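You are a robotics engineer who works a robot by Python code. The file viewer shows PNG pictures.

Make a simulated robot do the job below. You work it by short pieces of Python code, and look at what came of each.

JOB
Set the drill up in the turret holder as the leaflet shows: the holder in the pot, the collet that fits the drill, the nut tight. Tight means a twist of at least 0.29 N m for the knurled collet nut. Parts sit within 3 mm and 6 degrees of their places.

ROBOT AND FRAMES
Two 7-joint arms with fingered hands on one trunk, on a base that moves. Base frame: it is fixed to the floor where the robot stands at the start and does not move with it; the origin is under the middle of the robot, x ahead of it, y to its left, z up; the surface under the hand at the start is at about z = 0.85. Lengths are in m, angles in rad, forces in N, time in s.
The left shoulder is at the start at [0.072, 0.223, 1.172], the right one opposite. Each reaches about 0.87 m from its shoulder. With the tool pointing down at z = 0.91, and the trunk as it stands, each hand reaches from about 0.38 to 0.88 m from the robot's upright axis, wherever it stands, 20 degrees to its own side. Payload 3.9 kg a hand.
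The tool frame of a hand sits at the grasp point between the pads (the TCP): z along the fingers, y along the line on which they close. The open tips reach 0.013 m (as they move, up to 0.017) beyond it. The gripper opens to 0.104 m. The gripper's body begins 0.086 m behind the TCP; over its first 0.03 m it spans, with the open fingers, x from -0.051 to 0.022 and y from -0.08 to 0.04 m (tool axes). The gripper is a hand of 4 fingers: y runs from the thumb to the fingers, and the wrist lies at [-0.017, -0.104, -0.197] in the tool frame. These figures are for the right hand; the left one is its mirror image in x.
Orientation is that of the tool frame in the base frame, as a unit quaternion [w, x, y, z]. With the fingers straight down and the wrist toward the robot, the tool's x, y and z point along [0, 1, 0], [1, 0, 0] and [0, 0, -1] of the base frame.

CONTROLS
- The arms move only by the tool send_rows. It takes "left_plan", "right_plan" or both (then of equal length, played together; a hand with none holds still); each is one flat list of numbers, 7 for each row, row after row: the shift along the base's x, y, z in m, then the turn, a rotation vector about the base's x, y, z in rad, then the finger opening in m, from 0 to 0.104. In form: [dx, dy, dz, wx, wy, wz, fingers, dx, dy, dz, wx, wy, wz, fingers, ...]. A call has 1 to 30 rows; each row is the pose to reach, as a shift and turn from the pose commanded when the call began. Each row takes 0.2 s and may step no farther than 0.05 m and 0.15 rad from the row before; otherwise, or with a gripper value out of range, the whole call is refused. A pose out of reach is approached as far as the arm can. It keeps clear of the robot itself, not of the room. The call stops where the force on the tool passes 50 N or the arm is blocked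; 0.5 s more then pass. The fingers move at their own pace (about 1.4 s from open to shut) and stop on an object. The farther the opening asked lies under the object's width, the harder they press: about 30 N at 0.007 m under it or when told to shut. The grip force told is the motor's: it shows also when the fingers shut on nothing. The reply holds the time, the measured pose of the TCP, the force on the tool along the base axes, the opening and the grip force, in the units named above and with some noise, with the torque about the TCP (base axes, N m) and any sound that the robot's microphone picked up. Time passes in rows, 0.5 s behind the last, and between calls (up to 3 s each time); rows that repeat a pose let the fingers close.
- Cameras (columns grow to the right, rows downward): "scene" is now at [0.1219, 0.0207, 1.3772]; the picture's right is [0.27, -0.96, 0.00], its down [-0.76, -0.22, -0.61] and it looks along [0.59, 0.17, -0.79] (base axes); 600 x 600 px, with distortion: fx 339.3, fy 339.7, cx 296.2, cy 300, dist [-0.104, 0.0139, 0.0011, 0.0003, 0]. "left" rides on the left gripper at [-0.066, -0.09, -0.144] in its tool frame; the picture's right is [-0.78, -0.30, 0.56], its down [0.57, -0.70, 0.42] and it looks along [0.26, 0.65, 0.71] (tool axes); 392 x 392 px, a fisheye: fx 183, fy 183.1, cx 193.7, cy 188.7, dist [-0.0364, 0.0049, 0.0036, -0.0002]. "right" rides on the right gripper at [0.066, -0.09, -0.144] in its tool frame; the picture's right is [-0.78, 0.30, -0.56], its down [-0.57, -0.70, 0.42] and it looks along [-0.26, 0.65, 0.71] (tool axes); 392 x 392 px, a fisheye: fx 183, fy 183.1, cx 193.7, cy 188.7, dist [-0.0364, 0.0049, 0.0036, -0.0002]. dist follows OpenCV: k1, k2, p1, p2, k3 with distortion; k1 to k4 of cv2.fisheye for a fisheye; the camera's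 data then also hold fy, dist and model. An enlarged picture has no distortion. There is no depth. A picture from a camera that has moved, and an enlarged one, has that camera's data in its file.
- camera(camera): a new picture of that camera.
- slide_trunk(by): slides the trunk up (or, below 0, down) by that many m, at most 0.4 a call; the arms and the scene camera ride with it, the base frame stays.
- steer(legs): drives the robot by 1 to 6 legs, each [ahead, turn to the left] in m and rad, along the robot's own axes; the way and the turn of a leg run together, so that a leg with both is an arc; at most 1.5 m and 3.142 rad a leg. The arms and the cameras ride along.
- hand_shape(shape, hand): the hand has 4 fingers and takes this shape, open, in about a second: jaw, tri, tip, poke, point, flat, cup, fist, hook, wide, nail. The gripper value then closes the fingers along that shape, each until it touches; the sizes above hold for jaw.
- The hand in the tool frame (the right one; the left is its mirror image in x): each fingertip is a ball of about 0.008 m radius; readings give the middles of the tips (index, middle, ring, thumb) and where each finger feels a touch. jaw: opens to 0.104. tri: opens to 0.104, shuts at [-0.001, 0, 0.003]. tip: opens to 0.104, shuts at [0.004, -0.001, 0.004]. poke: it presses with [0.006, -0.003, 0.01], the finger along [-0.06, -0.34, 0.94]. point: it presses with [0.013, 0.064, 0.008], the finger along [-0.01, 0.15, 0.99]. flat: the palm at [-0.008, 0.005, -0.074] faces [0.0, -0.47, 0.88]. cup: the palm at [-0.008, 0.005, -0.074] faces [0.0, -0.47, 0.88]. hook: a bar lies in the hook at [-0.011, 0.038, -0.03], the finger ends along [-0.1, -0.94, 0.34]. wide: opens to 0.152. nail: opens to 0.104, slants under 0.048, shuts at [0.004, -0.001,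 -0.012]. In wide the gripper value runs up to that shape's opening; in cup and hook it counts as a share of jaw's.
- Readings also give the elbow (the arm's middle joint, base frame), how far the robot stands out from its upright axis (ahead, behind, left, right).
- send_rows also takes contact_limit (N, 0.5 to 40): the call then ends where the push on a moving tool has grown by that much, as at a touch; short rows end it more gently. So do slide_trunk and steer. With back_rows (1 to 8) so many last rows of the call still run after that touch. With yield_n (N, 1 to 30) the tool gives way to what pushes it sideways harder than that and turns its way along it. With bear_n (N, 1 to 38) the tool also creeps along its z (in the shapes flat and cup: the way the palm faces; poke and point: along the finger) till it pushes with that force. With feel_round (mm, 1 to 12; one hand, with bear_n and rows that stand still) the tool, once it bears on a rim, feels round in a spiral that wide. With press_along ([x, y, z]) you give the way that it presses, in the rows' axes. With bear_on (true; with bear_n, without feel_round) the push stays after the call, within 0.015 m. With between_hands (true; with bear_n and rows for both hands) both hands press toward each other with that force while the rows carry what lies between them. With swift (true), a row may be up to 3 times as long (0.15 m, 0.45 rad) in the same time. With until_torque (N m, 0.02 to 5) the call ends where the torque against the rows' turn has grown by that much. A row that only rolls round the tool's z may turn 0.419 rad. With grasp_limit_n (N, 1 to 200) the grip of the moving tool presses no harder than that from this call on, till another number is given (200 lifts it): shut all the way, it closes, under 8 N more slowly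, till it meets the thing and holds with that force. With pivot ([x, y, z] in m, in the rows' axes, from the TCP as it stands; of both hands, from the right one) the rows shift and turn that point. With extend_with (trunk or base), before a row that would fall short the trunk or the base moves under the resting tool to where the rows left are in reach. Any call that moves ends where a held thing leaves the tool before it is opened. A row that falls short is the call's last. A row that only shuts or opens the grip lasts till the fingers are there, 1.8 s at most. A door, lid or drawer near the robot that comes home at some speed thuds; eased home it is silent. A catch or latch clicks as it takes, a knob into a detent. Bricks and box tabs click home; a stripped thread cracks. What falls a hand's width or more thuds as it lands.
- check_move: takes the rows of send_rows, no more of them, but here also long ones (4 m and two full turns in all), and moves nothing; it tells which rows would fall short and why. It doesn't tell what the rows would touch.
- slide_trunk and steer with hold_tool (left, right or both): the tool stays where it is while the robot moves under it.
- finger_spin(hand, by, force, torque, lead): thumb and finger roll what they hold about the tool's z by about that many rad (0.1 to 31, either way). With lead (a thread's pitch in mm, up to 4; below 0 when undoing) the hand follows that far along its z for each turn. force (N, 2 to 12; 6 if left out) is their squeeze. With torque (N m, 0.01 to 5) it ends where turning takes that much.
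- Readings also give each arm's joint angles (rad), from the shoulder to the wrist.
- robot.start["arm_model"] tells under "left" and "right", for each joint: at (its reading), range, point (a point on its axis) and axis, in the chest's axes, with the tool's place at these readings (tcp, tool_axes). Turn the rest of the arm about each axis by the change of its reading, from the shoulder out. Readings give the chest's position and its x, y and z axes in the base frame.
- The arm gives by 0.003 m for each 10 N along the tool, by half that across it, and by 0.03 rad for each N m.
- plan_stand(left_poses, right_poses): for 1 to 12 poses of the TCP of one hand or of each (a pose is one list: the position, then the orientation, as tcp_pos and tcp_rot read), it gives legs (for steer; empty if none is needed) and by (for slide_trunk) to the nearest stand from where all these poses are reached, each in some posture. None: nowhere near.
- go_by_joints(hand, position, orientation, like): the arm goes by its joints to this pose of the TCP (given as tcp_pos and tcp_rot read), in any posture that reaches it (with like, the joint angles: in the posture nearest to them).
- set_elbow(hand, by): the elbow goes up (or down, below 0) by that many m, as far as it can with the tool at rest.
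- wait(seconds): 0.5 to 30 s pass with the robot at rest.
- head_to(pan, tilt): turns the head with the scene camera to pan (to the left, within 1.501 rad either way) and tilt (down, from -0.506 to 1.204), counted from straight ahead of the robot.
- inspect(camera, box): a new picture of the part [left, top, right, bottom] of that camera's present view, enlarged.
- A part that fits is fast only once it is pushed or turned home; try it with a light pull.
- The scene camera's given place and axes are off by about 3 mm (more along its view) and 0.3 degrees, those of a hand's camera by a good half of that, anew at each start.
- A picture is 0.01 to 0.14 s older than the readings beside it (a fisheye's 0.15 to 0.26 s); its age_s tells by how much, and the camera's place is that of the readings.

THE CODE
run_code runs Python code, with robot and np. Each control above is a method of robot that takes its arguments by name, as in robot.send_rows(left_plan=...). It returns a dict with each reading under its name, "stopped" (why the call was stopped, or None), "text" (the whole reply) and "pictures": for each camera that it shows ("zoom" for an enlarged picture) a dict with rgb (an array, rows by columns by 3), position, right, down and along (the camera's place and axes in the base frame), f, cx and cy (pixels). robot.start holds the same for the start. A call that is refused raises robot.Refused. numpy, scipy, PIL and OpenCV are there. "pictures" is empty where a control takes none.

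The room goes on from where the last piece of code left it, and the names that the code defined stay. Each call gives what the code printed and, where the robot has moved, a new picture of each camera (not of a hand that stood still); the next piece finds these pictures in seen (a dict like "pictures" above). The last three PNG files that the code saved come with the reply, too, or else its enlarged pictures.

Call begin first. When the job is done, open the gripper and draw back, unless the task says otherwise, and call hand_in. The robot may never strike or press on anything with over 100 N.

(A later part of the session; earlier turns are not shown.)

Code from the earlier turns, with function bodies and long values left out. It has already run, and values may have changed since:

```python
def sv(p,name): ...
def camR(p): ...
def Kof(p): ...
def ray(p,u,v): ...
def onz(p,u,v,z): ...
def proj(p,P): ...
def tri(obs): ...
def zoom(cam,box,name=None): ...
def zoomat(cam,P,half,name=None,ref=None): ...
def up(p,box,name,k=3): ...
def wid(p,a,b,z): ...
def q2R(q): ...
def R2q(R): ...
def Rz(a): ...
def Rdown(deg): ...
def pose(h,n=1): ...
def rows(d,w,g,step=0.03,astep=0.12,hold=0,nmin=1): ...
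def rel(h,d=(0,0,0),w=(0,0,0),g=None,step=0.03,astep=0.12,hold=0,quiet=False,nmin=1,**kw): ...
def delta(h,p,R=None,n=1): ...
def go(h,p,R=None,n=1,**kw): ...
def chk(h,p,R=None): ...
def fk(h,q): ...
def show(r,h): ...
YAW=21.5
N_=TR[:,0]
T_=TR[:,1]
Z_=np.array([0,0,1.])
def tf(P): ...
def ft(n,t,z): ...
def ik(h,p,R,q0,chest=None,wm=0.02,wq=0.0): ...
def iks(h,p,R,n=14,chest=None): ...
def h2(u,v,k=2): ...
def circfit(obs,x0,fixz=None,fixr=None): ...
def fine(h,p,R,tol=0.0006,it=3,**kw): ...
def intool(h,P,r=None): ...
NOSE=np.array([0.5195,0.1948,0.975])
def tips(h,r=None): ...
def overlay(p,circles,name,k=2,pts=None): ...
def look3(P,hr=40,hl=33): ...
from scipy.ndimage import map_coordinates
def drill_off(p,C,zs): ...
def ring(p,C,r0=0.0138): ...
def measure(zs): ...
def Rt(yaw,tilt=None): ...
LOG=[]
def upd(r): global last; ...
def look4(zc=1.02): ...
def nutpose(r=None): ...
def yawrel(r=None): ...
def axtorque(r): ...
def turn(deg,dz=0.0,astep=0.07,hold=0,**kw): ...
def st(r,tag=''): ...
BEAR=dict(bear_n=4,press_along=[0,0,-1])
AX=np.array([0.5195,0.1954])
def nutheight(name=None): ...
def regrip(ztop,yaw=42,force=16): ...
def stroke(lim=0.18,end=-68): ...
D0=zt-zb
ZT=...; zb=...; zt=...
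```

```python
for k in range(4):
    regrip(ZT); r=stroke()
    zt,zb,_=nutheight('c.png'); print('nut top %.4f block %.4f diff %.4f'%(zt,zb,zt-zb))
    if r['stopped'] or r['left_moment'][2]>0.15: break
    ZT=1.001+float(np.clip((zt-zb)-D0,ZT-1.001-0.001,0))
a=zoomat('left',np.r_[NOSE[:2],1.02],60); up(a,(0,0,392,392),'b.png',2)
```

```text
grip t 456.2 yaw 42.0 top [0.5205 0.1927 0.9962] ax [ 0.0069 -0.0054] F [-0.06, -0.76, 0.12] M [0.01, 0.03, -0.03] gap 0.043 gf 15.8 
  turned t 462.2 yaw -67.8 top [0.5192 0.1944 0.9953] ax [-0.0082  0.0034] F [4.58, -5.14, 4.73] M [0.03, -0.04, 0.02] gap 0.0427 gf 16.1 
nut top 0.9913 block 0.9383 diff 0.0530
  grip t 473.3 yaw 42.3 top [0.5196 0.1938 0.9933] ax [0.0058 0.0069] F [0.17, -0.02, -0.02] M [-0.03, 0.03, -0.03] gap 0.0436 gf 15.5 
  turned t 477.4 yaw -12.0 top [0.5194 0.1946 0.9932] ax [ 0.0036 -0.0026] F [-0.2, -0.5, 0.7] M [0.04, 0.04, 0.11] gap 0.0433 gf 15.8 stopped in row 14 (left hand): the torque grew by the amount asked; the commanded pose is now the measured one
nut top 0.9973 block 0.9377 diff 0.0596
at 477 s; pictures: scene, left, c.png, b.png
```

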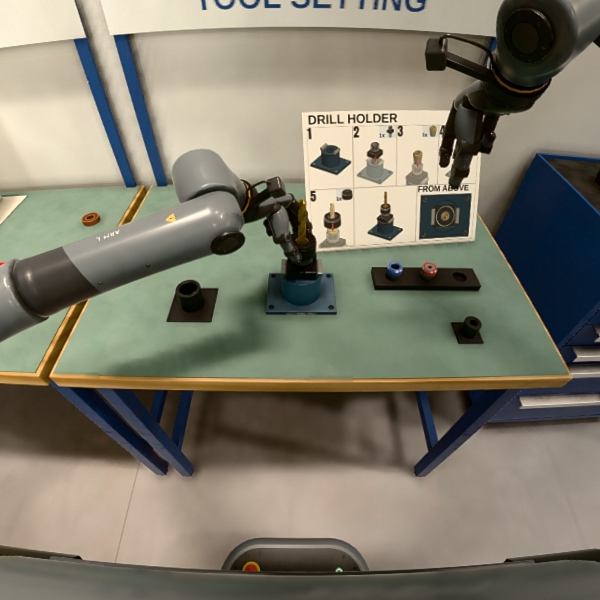

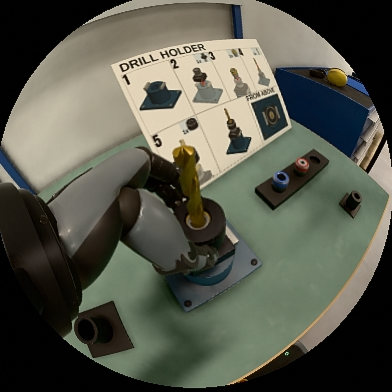

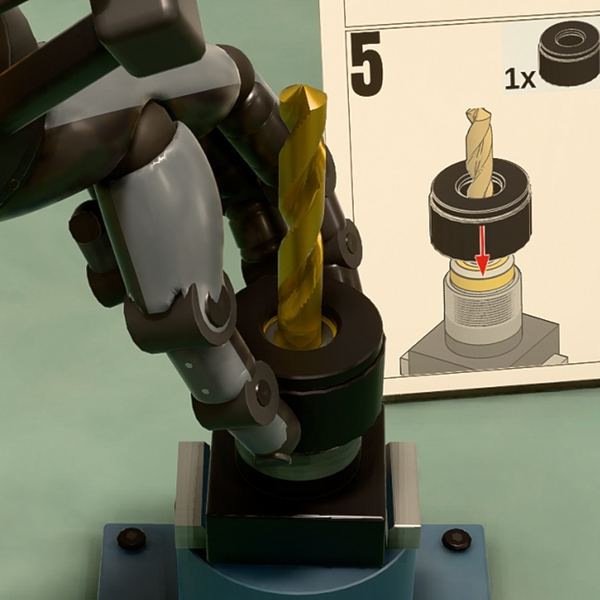

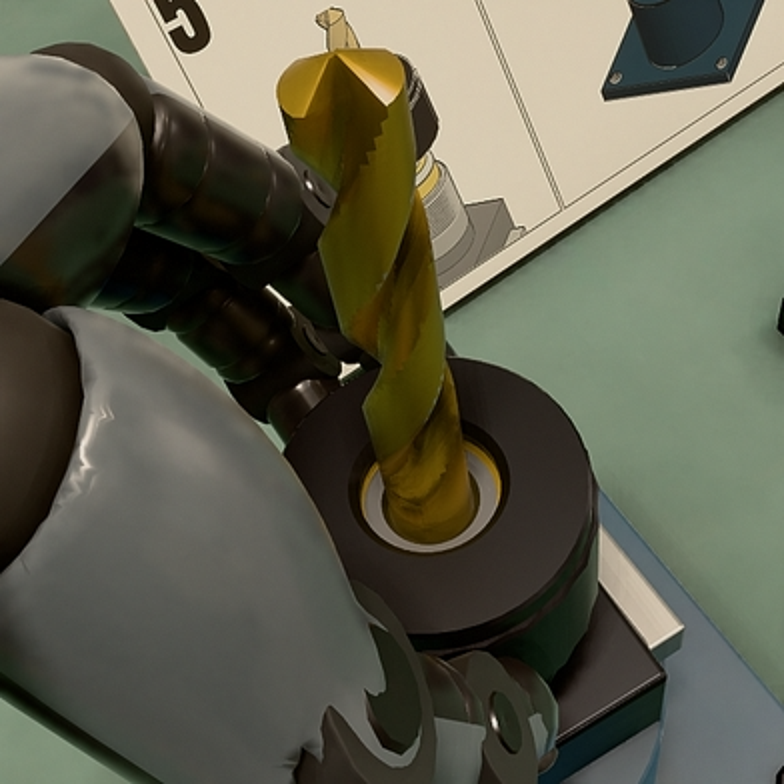

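```python
def mz(n=4):
    v=[]
    for i in range(n):
        r=upd(robot.wait(seconds=0.5)); v.append(axtorque(r))
    return float(np.mean(v))
r=rel('left',g=0.0,hold=4,quiet=True,grasp_limit_n=28); st(r,'grip'); print('Mz %.3f'%mz(3))
for i in range(8):
    r=turn(-3,astep=0.02,hold=1,until_torque=0.25); m=mz(3); st(r,'Mz %.3f'%m)
    if m>0.42 or r['stopped']: break
a=zoomat('left',np.r_[NOSE[:2],1.02],60); up(a,(0,0,392,392),'b.png',2)
z=zoomat('scene',np.r_[NOSE[:2],1.0],50,'c.png')
```

```text
grip t 478.5 yaw -11.9 top [0.5195 0.1945 0.9934] ax [ 0.0069 -0.0048] F [0.22, -1.15, 1.33] M [0.08, 0.06, 0.19] gap 0.0394 gf 28.0 
Mz 0.157
Mz 0.203 t 481.1 yaw -14.8 top [0.5195 0.1946 0.9934] ax [ 0.0042 -0.0021] F [1.1, -1.7, 0.7] M [0.01, 0.01, 0.21] gap 0.0392 gf 27.7 
Mz 0.244 t 483.5 yaw -18.0 top [0.5193 0.1949 0.9932] ax [ 0.002 -0.003] F [0.2, -0.9, 0.8] M [0.06, -0.02, 0.24] gap 0.0386 gf 28.6 
Mz 0.257 t 485.8 yaw -20.9 top [0.5194 0.1949 0.9933] ax [ 0.0008 -0.0062] F [0.5, 0.1, 1.1] M [0.03, -0.01, 0.24] gap 0.0386 gf 28.0 
Mz 0.257 t 488.2 yaw -23.8 top [0.5194 0.195  0.9932] ax [-0.0048 -0.0014] F [-1.0, -0.4, -0.4] M [0.0, 0.04, 0.25] gap 0.0386 gf 27.4 
Mz 0.280 t 490.6 yaw -26.6 top [0.5183 0.1952 0.9945] ax [-0.0009 -0.0029] F [0.1, -0.4, 1.4] M [0.02, 0.03, 0.32] gap 0.0384 gf 28.1 
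Mz 0.327 t 493.0 yaw -29.9 top [0.5185 0.1953 0.9945] ax [ 0.0015 -0.0052] F [-0.5, -0.3, 0.5] M [0.02, 0.03, 0.33] gap 0.0383 gf 28.6 
Mz 0.368 t 495.6 yaw -32.8 top [0.5184 0.1953 0.9945] ax [ 0.0008 -0.0038] F [2.1, 0.4, 0.7] M [0.04, 0.0, 0.35] gap 0.0384 gf 27.7 
Mz 0.369 t 498.2 yaw -35.7 top [0.5184 0.1954 0.9945] ax [-0.0037 -0.0078] F [2.1, -1.0, 0.1] M [0.04, 0.03, 0.38] gap 0.0384 gf 27.8
at 500 s; pictures: scene, left, b.png, c.png
```

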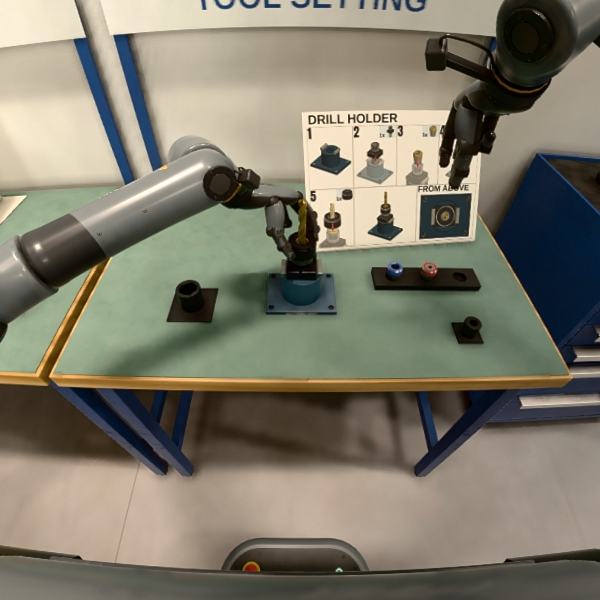

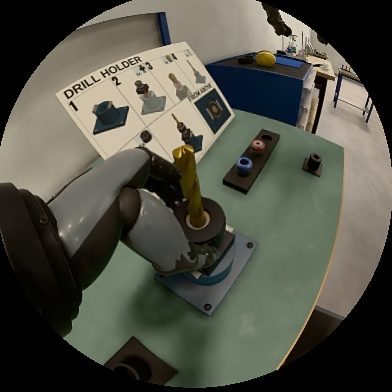

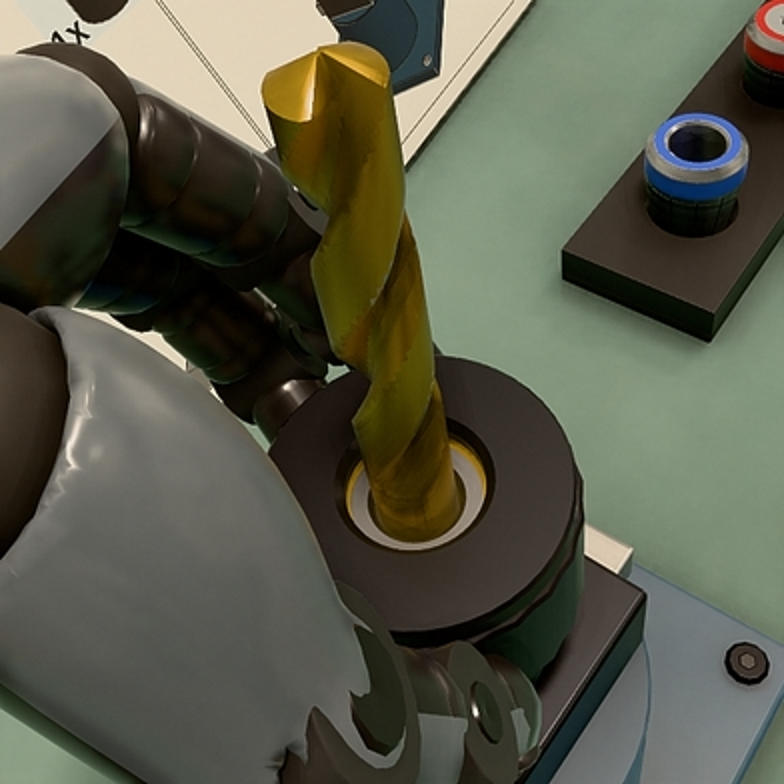

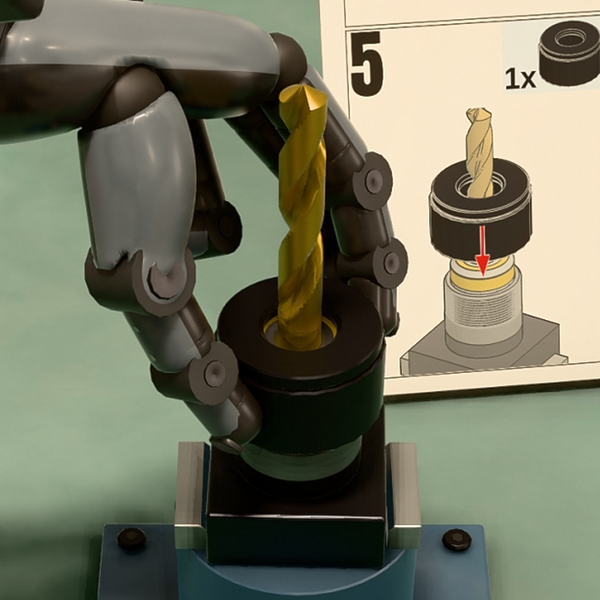

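```python
for i in range(4):
    r=turn(-3,astep=0.02,hold=1,until_torque=0.25); m=mz(4); st(r,'Mz %.3f'%m)
    if m>0.425 or r['stopped']: break
print('held %.3f'%mz(8))
```

```text
Mz 0.417 t 500.7 yaw -38.7 top [0.5191 0.1944 0.9918] ax [-0.0004 -0.0021] F [4.0, -0.9, 3.8] M [0.04, -0.03, 0.41] gap 0.0387 gf 28.6 
Mz 0.435 t 503.7 yaw -41.6 top [0.519  0.1944 0.9918] ax [ 0.0001 -0.0046] F [3.0, -0.3, 1.8] M [0.01, -0.06, 0.42] gap 0.0386 gf 27.5 
held 0.430
at 510 s; pictures: scene, left
```

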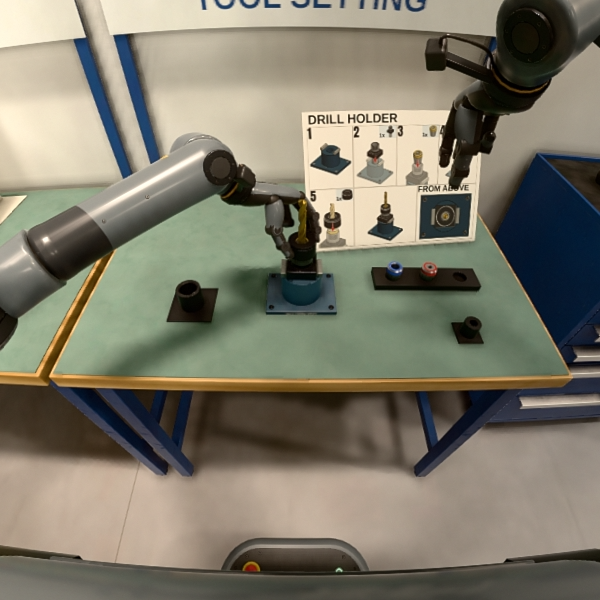

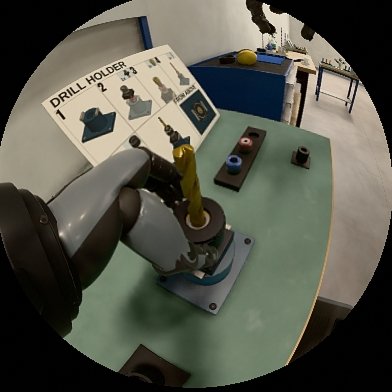

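```python
r=rel('left',g=0.08,hold=2); print('zero %.3f'%mz(8))
r=rel('left',[0,0,0.13],step=0.012,contact_limit=4)
if not r['stopped']:
    a=zoomat('left',np.r_[NOSE[:2],1.0],36); up(a,(0,0,392,392),'b.png',2)
    go('left',ft(0.54,0.22,1.17),Rdown(YAW),g=0.104,step=0.02,astep=0.08,hold=1)
    rel('right',-0.08*T_,g=0.104,hold=1)
Sz=zoomat('scene',np.r_[NOSE[:2],0.965],62,'c.png')
Sl=zoom('scene',[352,185,420,253],'a.png')
```

```text
left t 511.5 p [0.5182 0.1966 0.9813] yaw -20.9 z [-0.1667 -0.442  -0.8814] F [1.1, 0.09, 0.48] M [-0.02, 0.0, 0.01] gap 0.083 gf 0.1 stop None
   > left joints allow a turn about the tool's z of: [1.222, -2.443]
    q [1.091, 0.813, -0.885, 1.642, 1.628, -1.018, 0.318]
zero 0.001
left t 521.2 p [0.5173 0.1966 1.1116] yaw -21.0 z [-0.1657 -0.4408 -0.8822] F [0.5, 0.4, -0.1] M [-0.01, 0.02, -0.02] gap 0.083 gf 0.0 stop None
   > left joints allow a turn about the tool's z of: [1.222, -2.269]
    q [1.292, 0.843, -0.78, 1.602, 1.749, -1.206, 0.403]
left t 524.6 p [0.4231 0.4037 1.1723] yaw 21.9 z [ 0.0083 -0.0056 -0.9999] F [-0.3, -0.3, 0.3] M [-0.01, 0.0, -0.01] gap 0.1014 gf 0.0 stop None
   > left joints allow a turn about the tool's z of: [2.094, -2.269]
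    q [1.356, 1.389, -0.848, 2.002, 1.368, -1.468, 0.948]
right t 525.7 p [ 0.5926 -0.0885  1.1513] yaw 8.4 z [ 0.0015 -0.0013 -1.    ] F [-0.5, -1.0, -0.7] M [-0.01, -0.01, -0.05] gap 0.0952 gf 0.1 stop None
   > right joints allow a turn about the tool's z of: [2.094, -0.349]
    q [1.173, 1.532, -0.654, 1.712, -1.77, 1.494, -2.447]
at 527 s; pictures: scene, right, left, b.png, c.png, a.png
```

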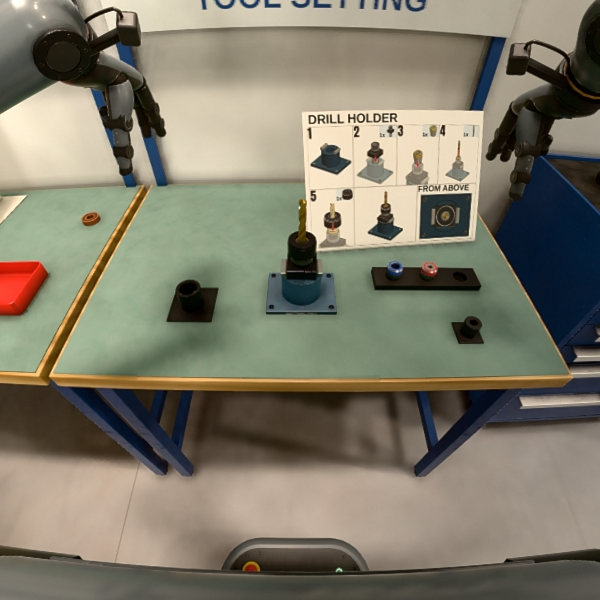

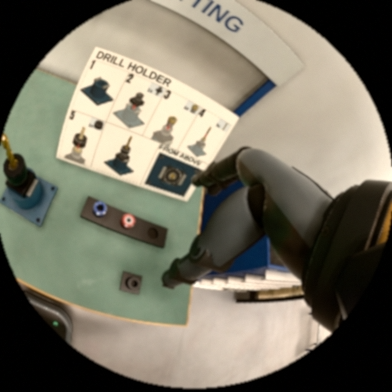

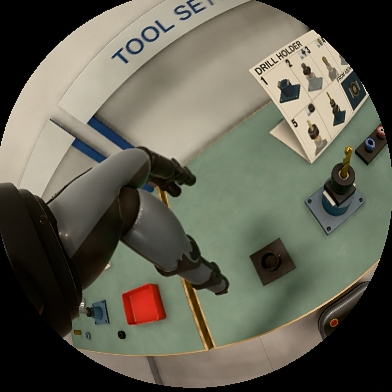

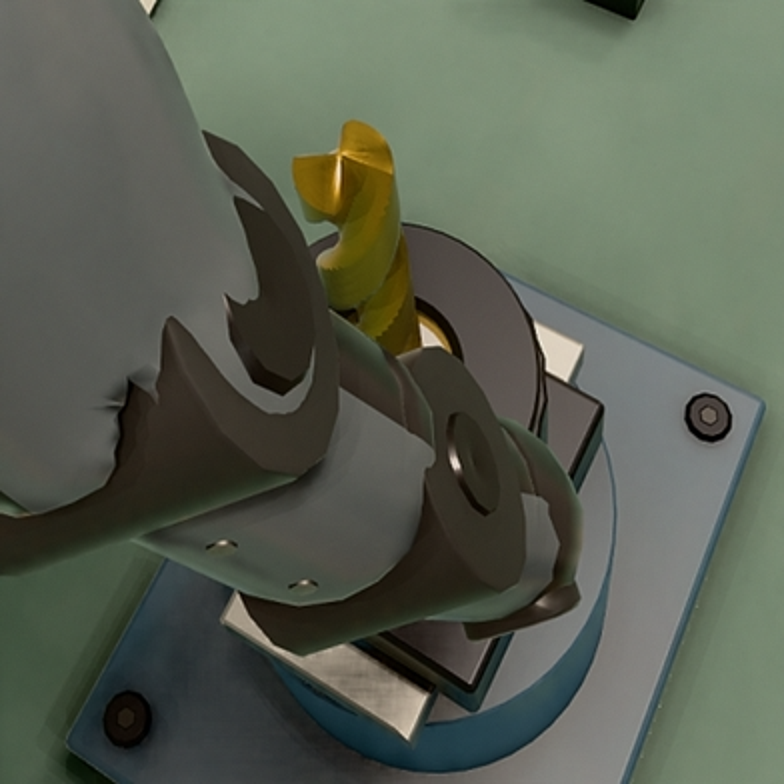

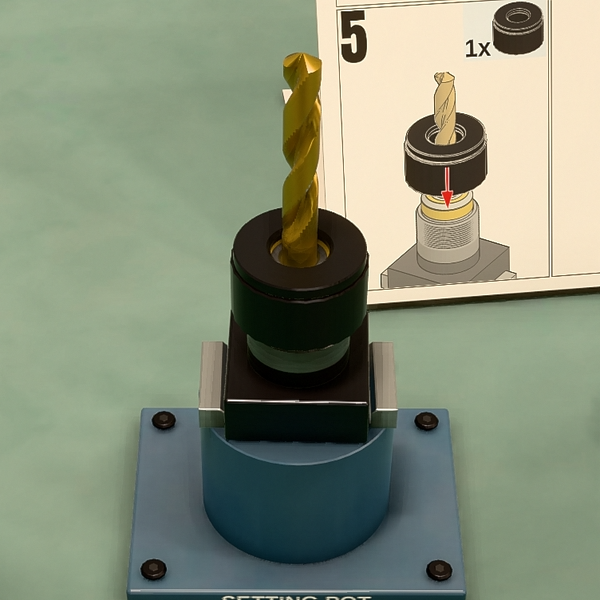

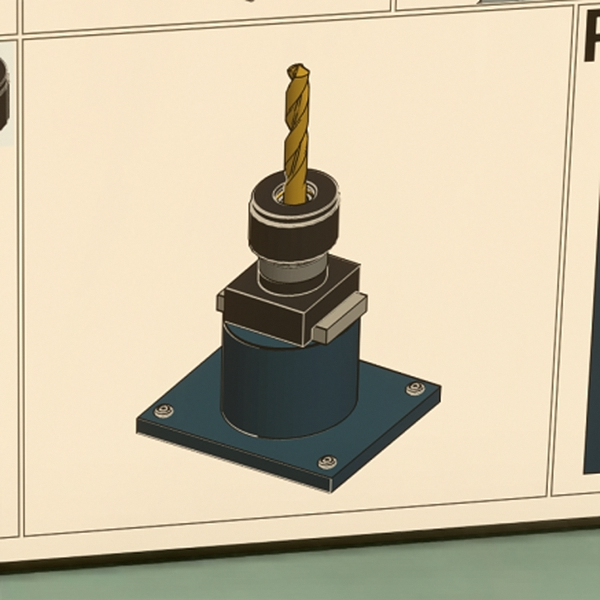

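```python
a=onz(Sz,226,400,0.9387);b=onz(Sz,369,403,0.9387); d=a-b
print('block heading off pot: %.1f deg'%(np.degrees(np.arctan2(d[1],d[0]))-90-YAW),'centre',(a+b)/2+0.027*N_)
d=ray(Sz,303,55); o=Sz['position']; s=((NOSE[:2]-o[:2])@d[:2])/(d[:2]@d[:2]); print('drill tip',o+s*d)
print(nutheight()[:2])
print([l for t in LOG for l in t.split('\n') if any(k in l.lower() for k in ('crack','thud','click','sound'))])
```

```text
block heading off pot: -1.6 deg centre [0.5188 0.1945 0.9387]
drill tip [0.5197 0.1943 1.0716]
(np.float64(0.9909499999999992), np.float64(0.9379999999999994))
[]
at 529 s; pictures: 682_zoom.png
```

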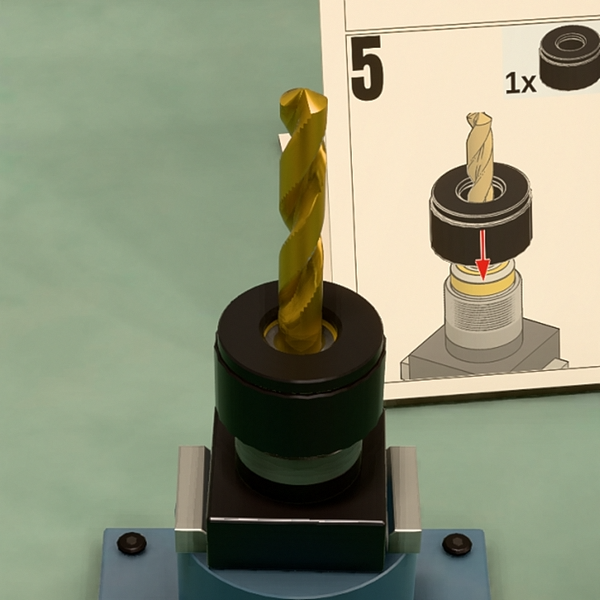

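Request:
hand_in()

```text
Handed in.
```

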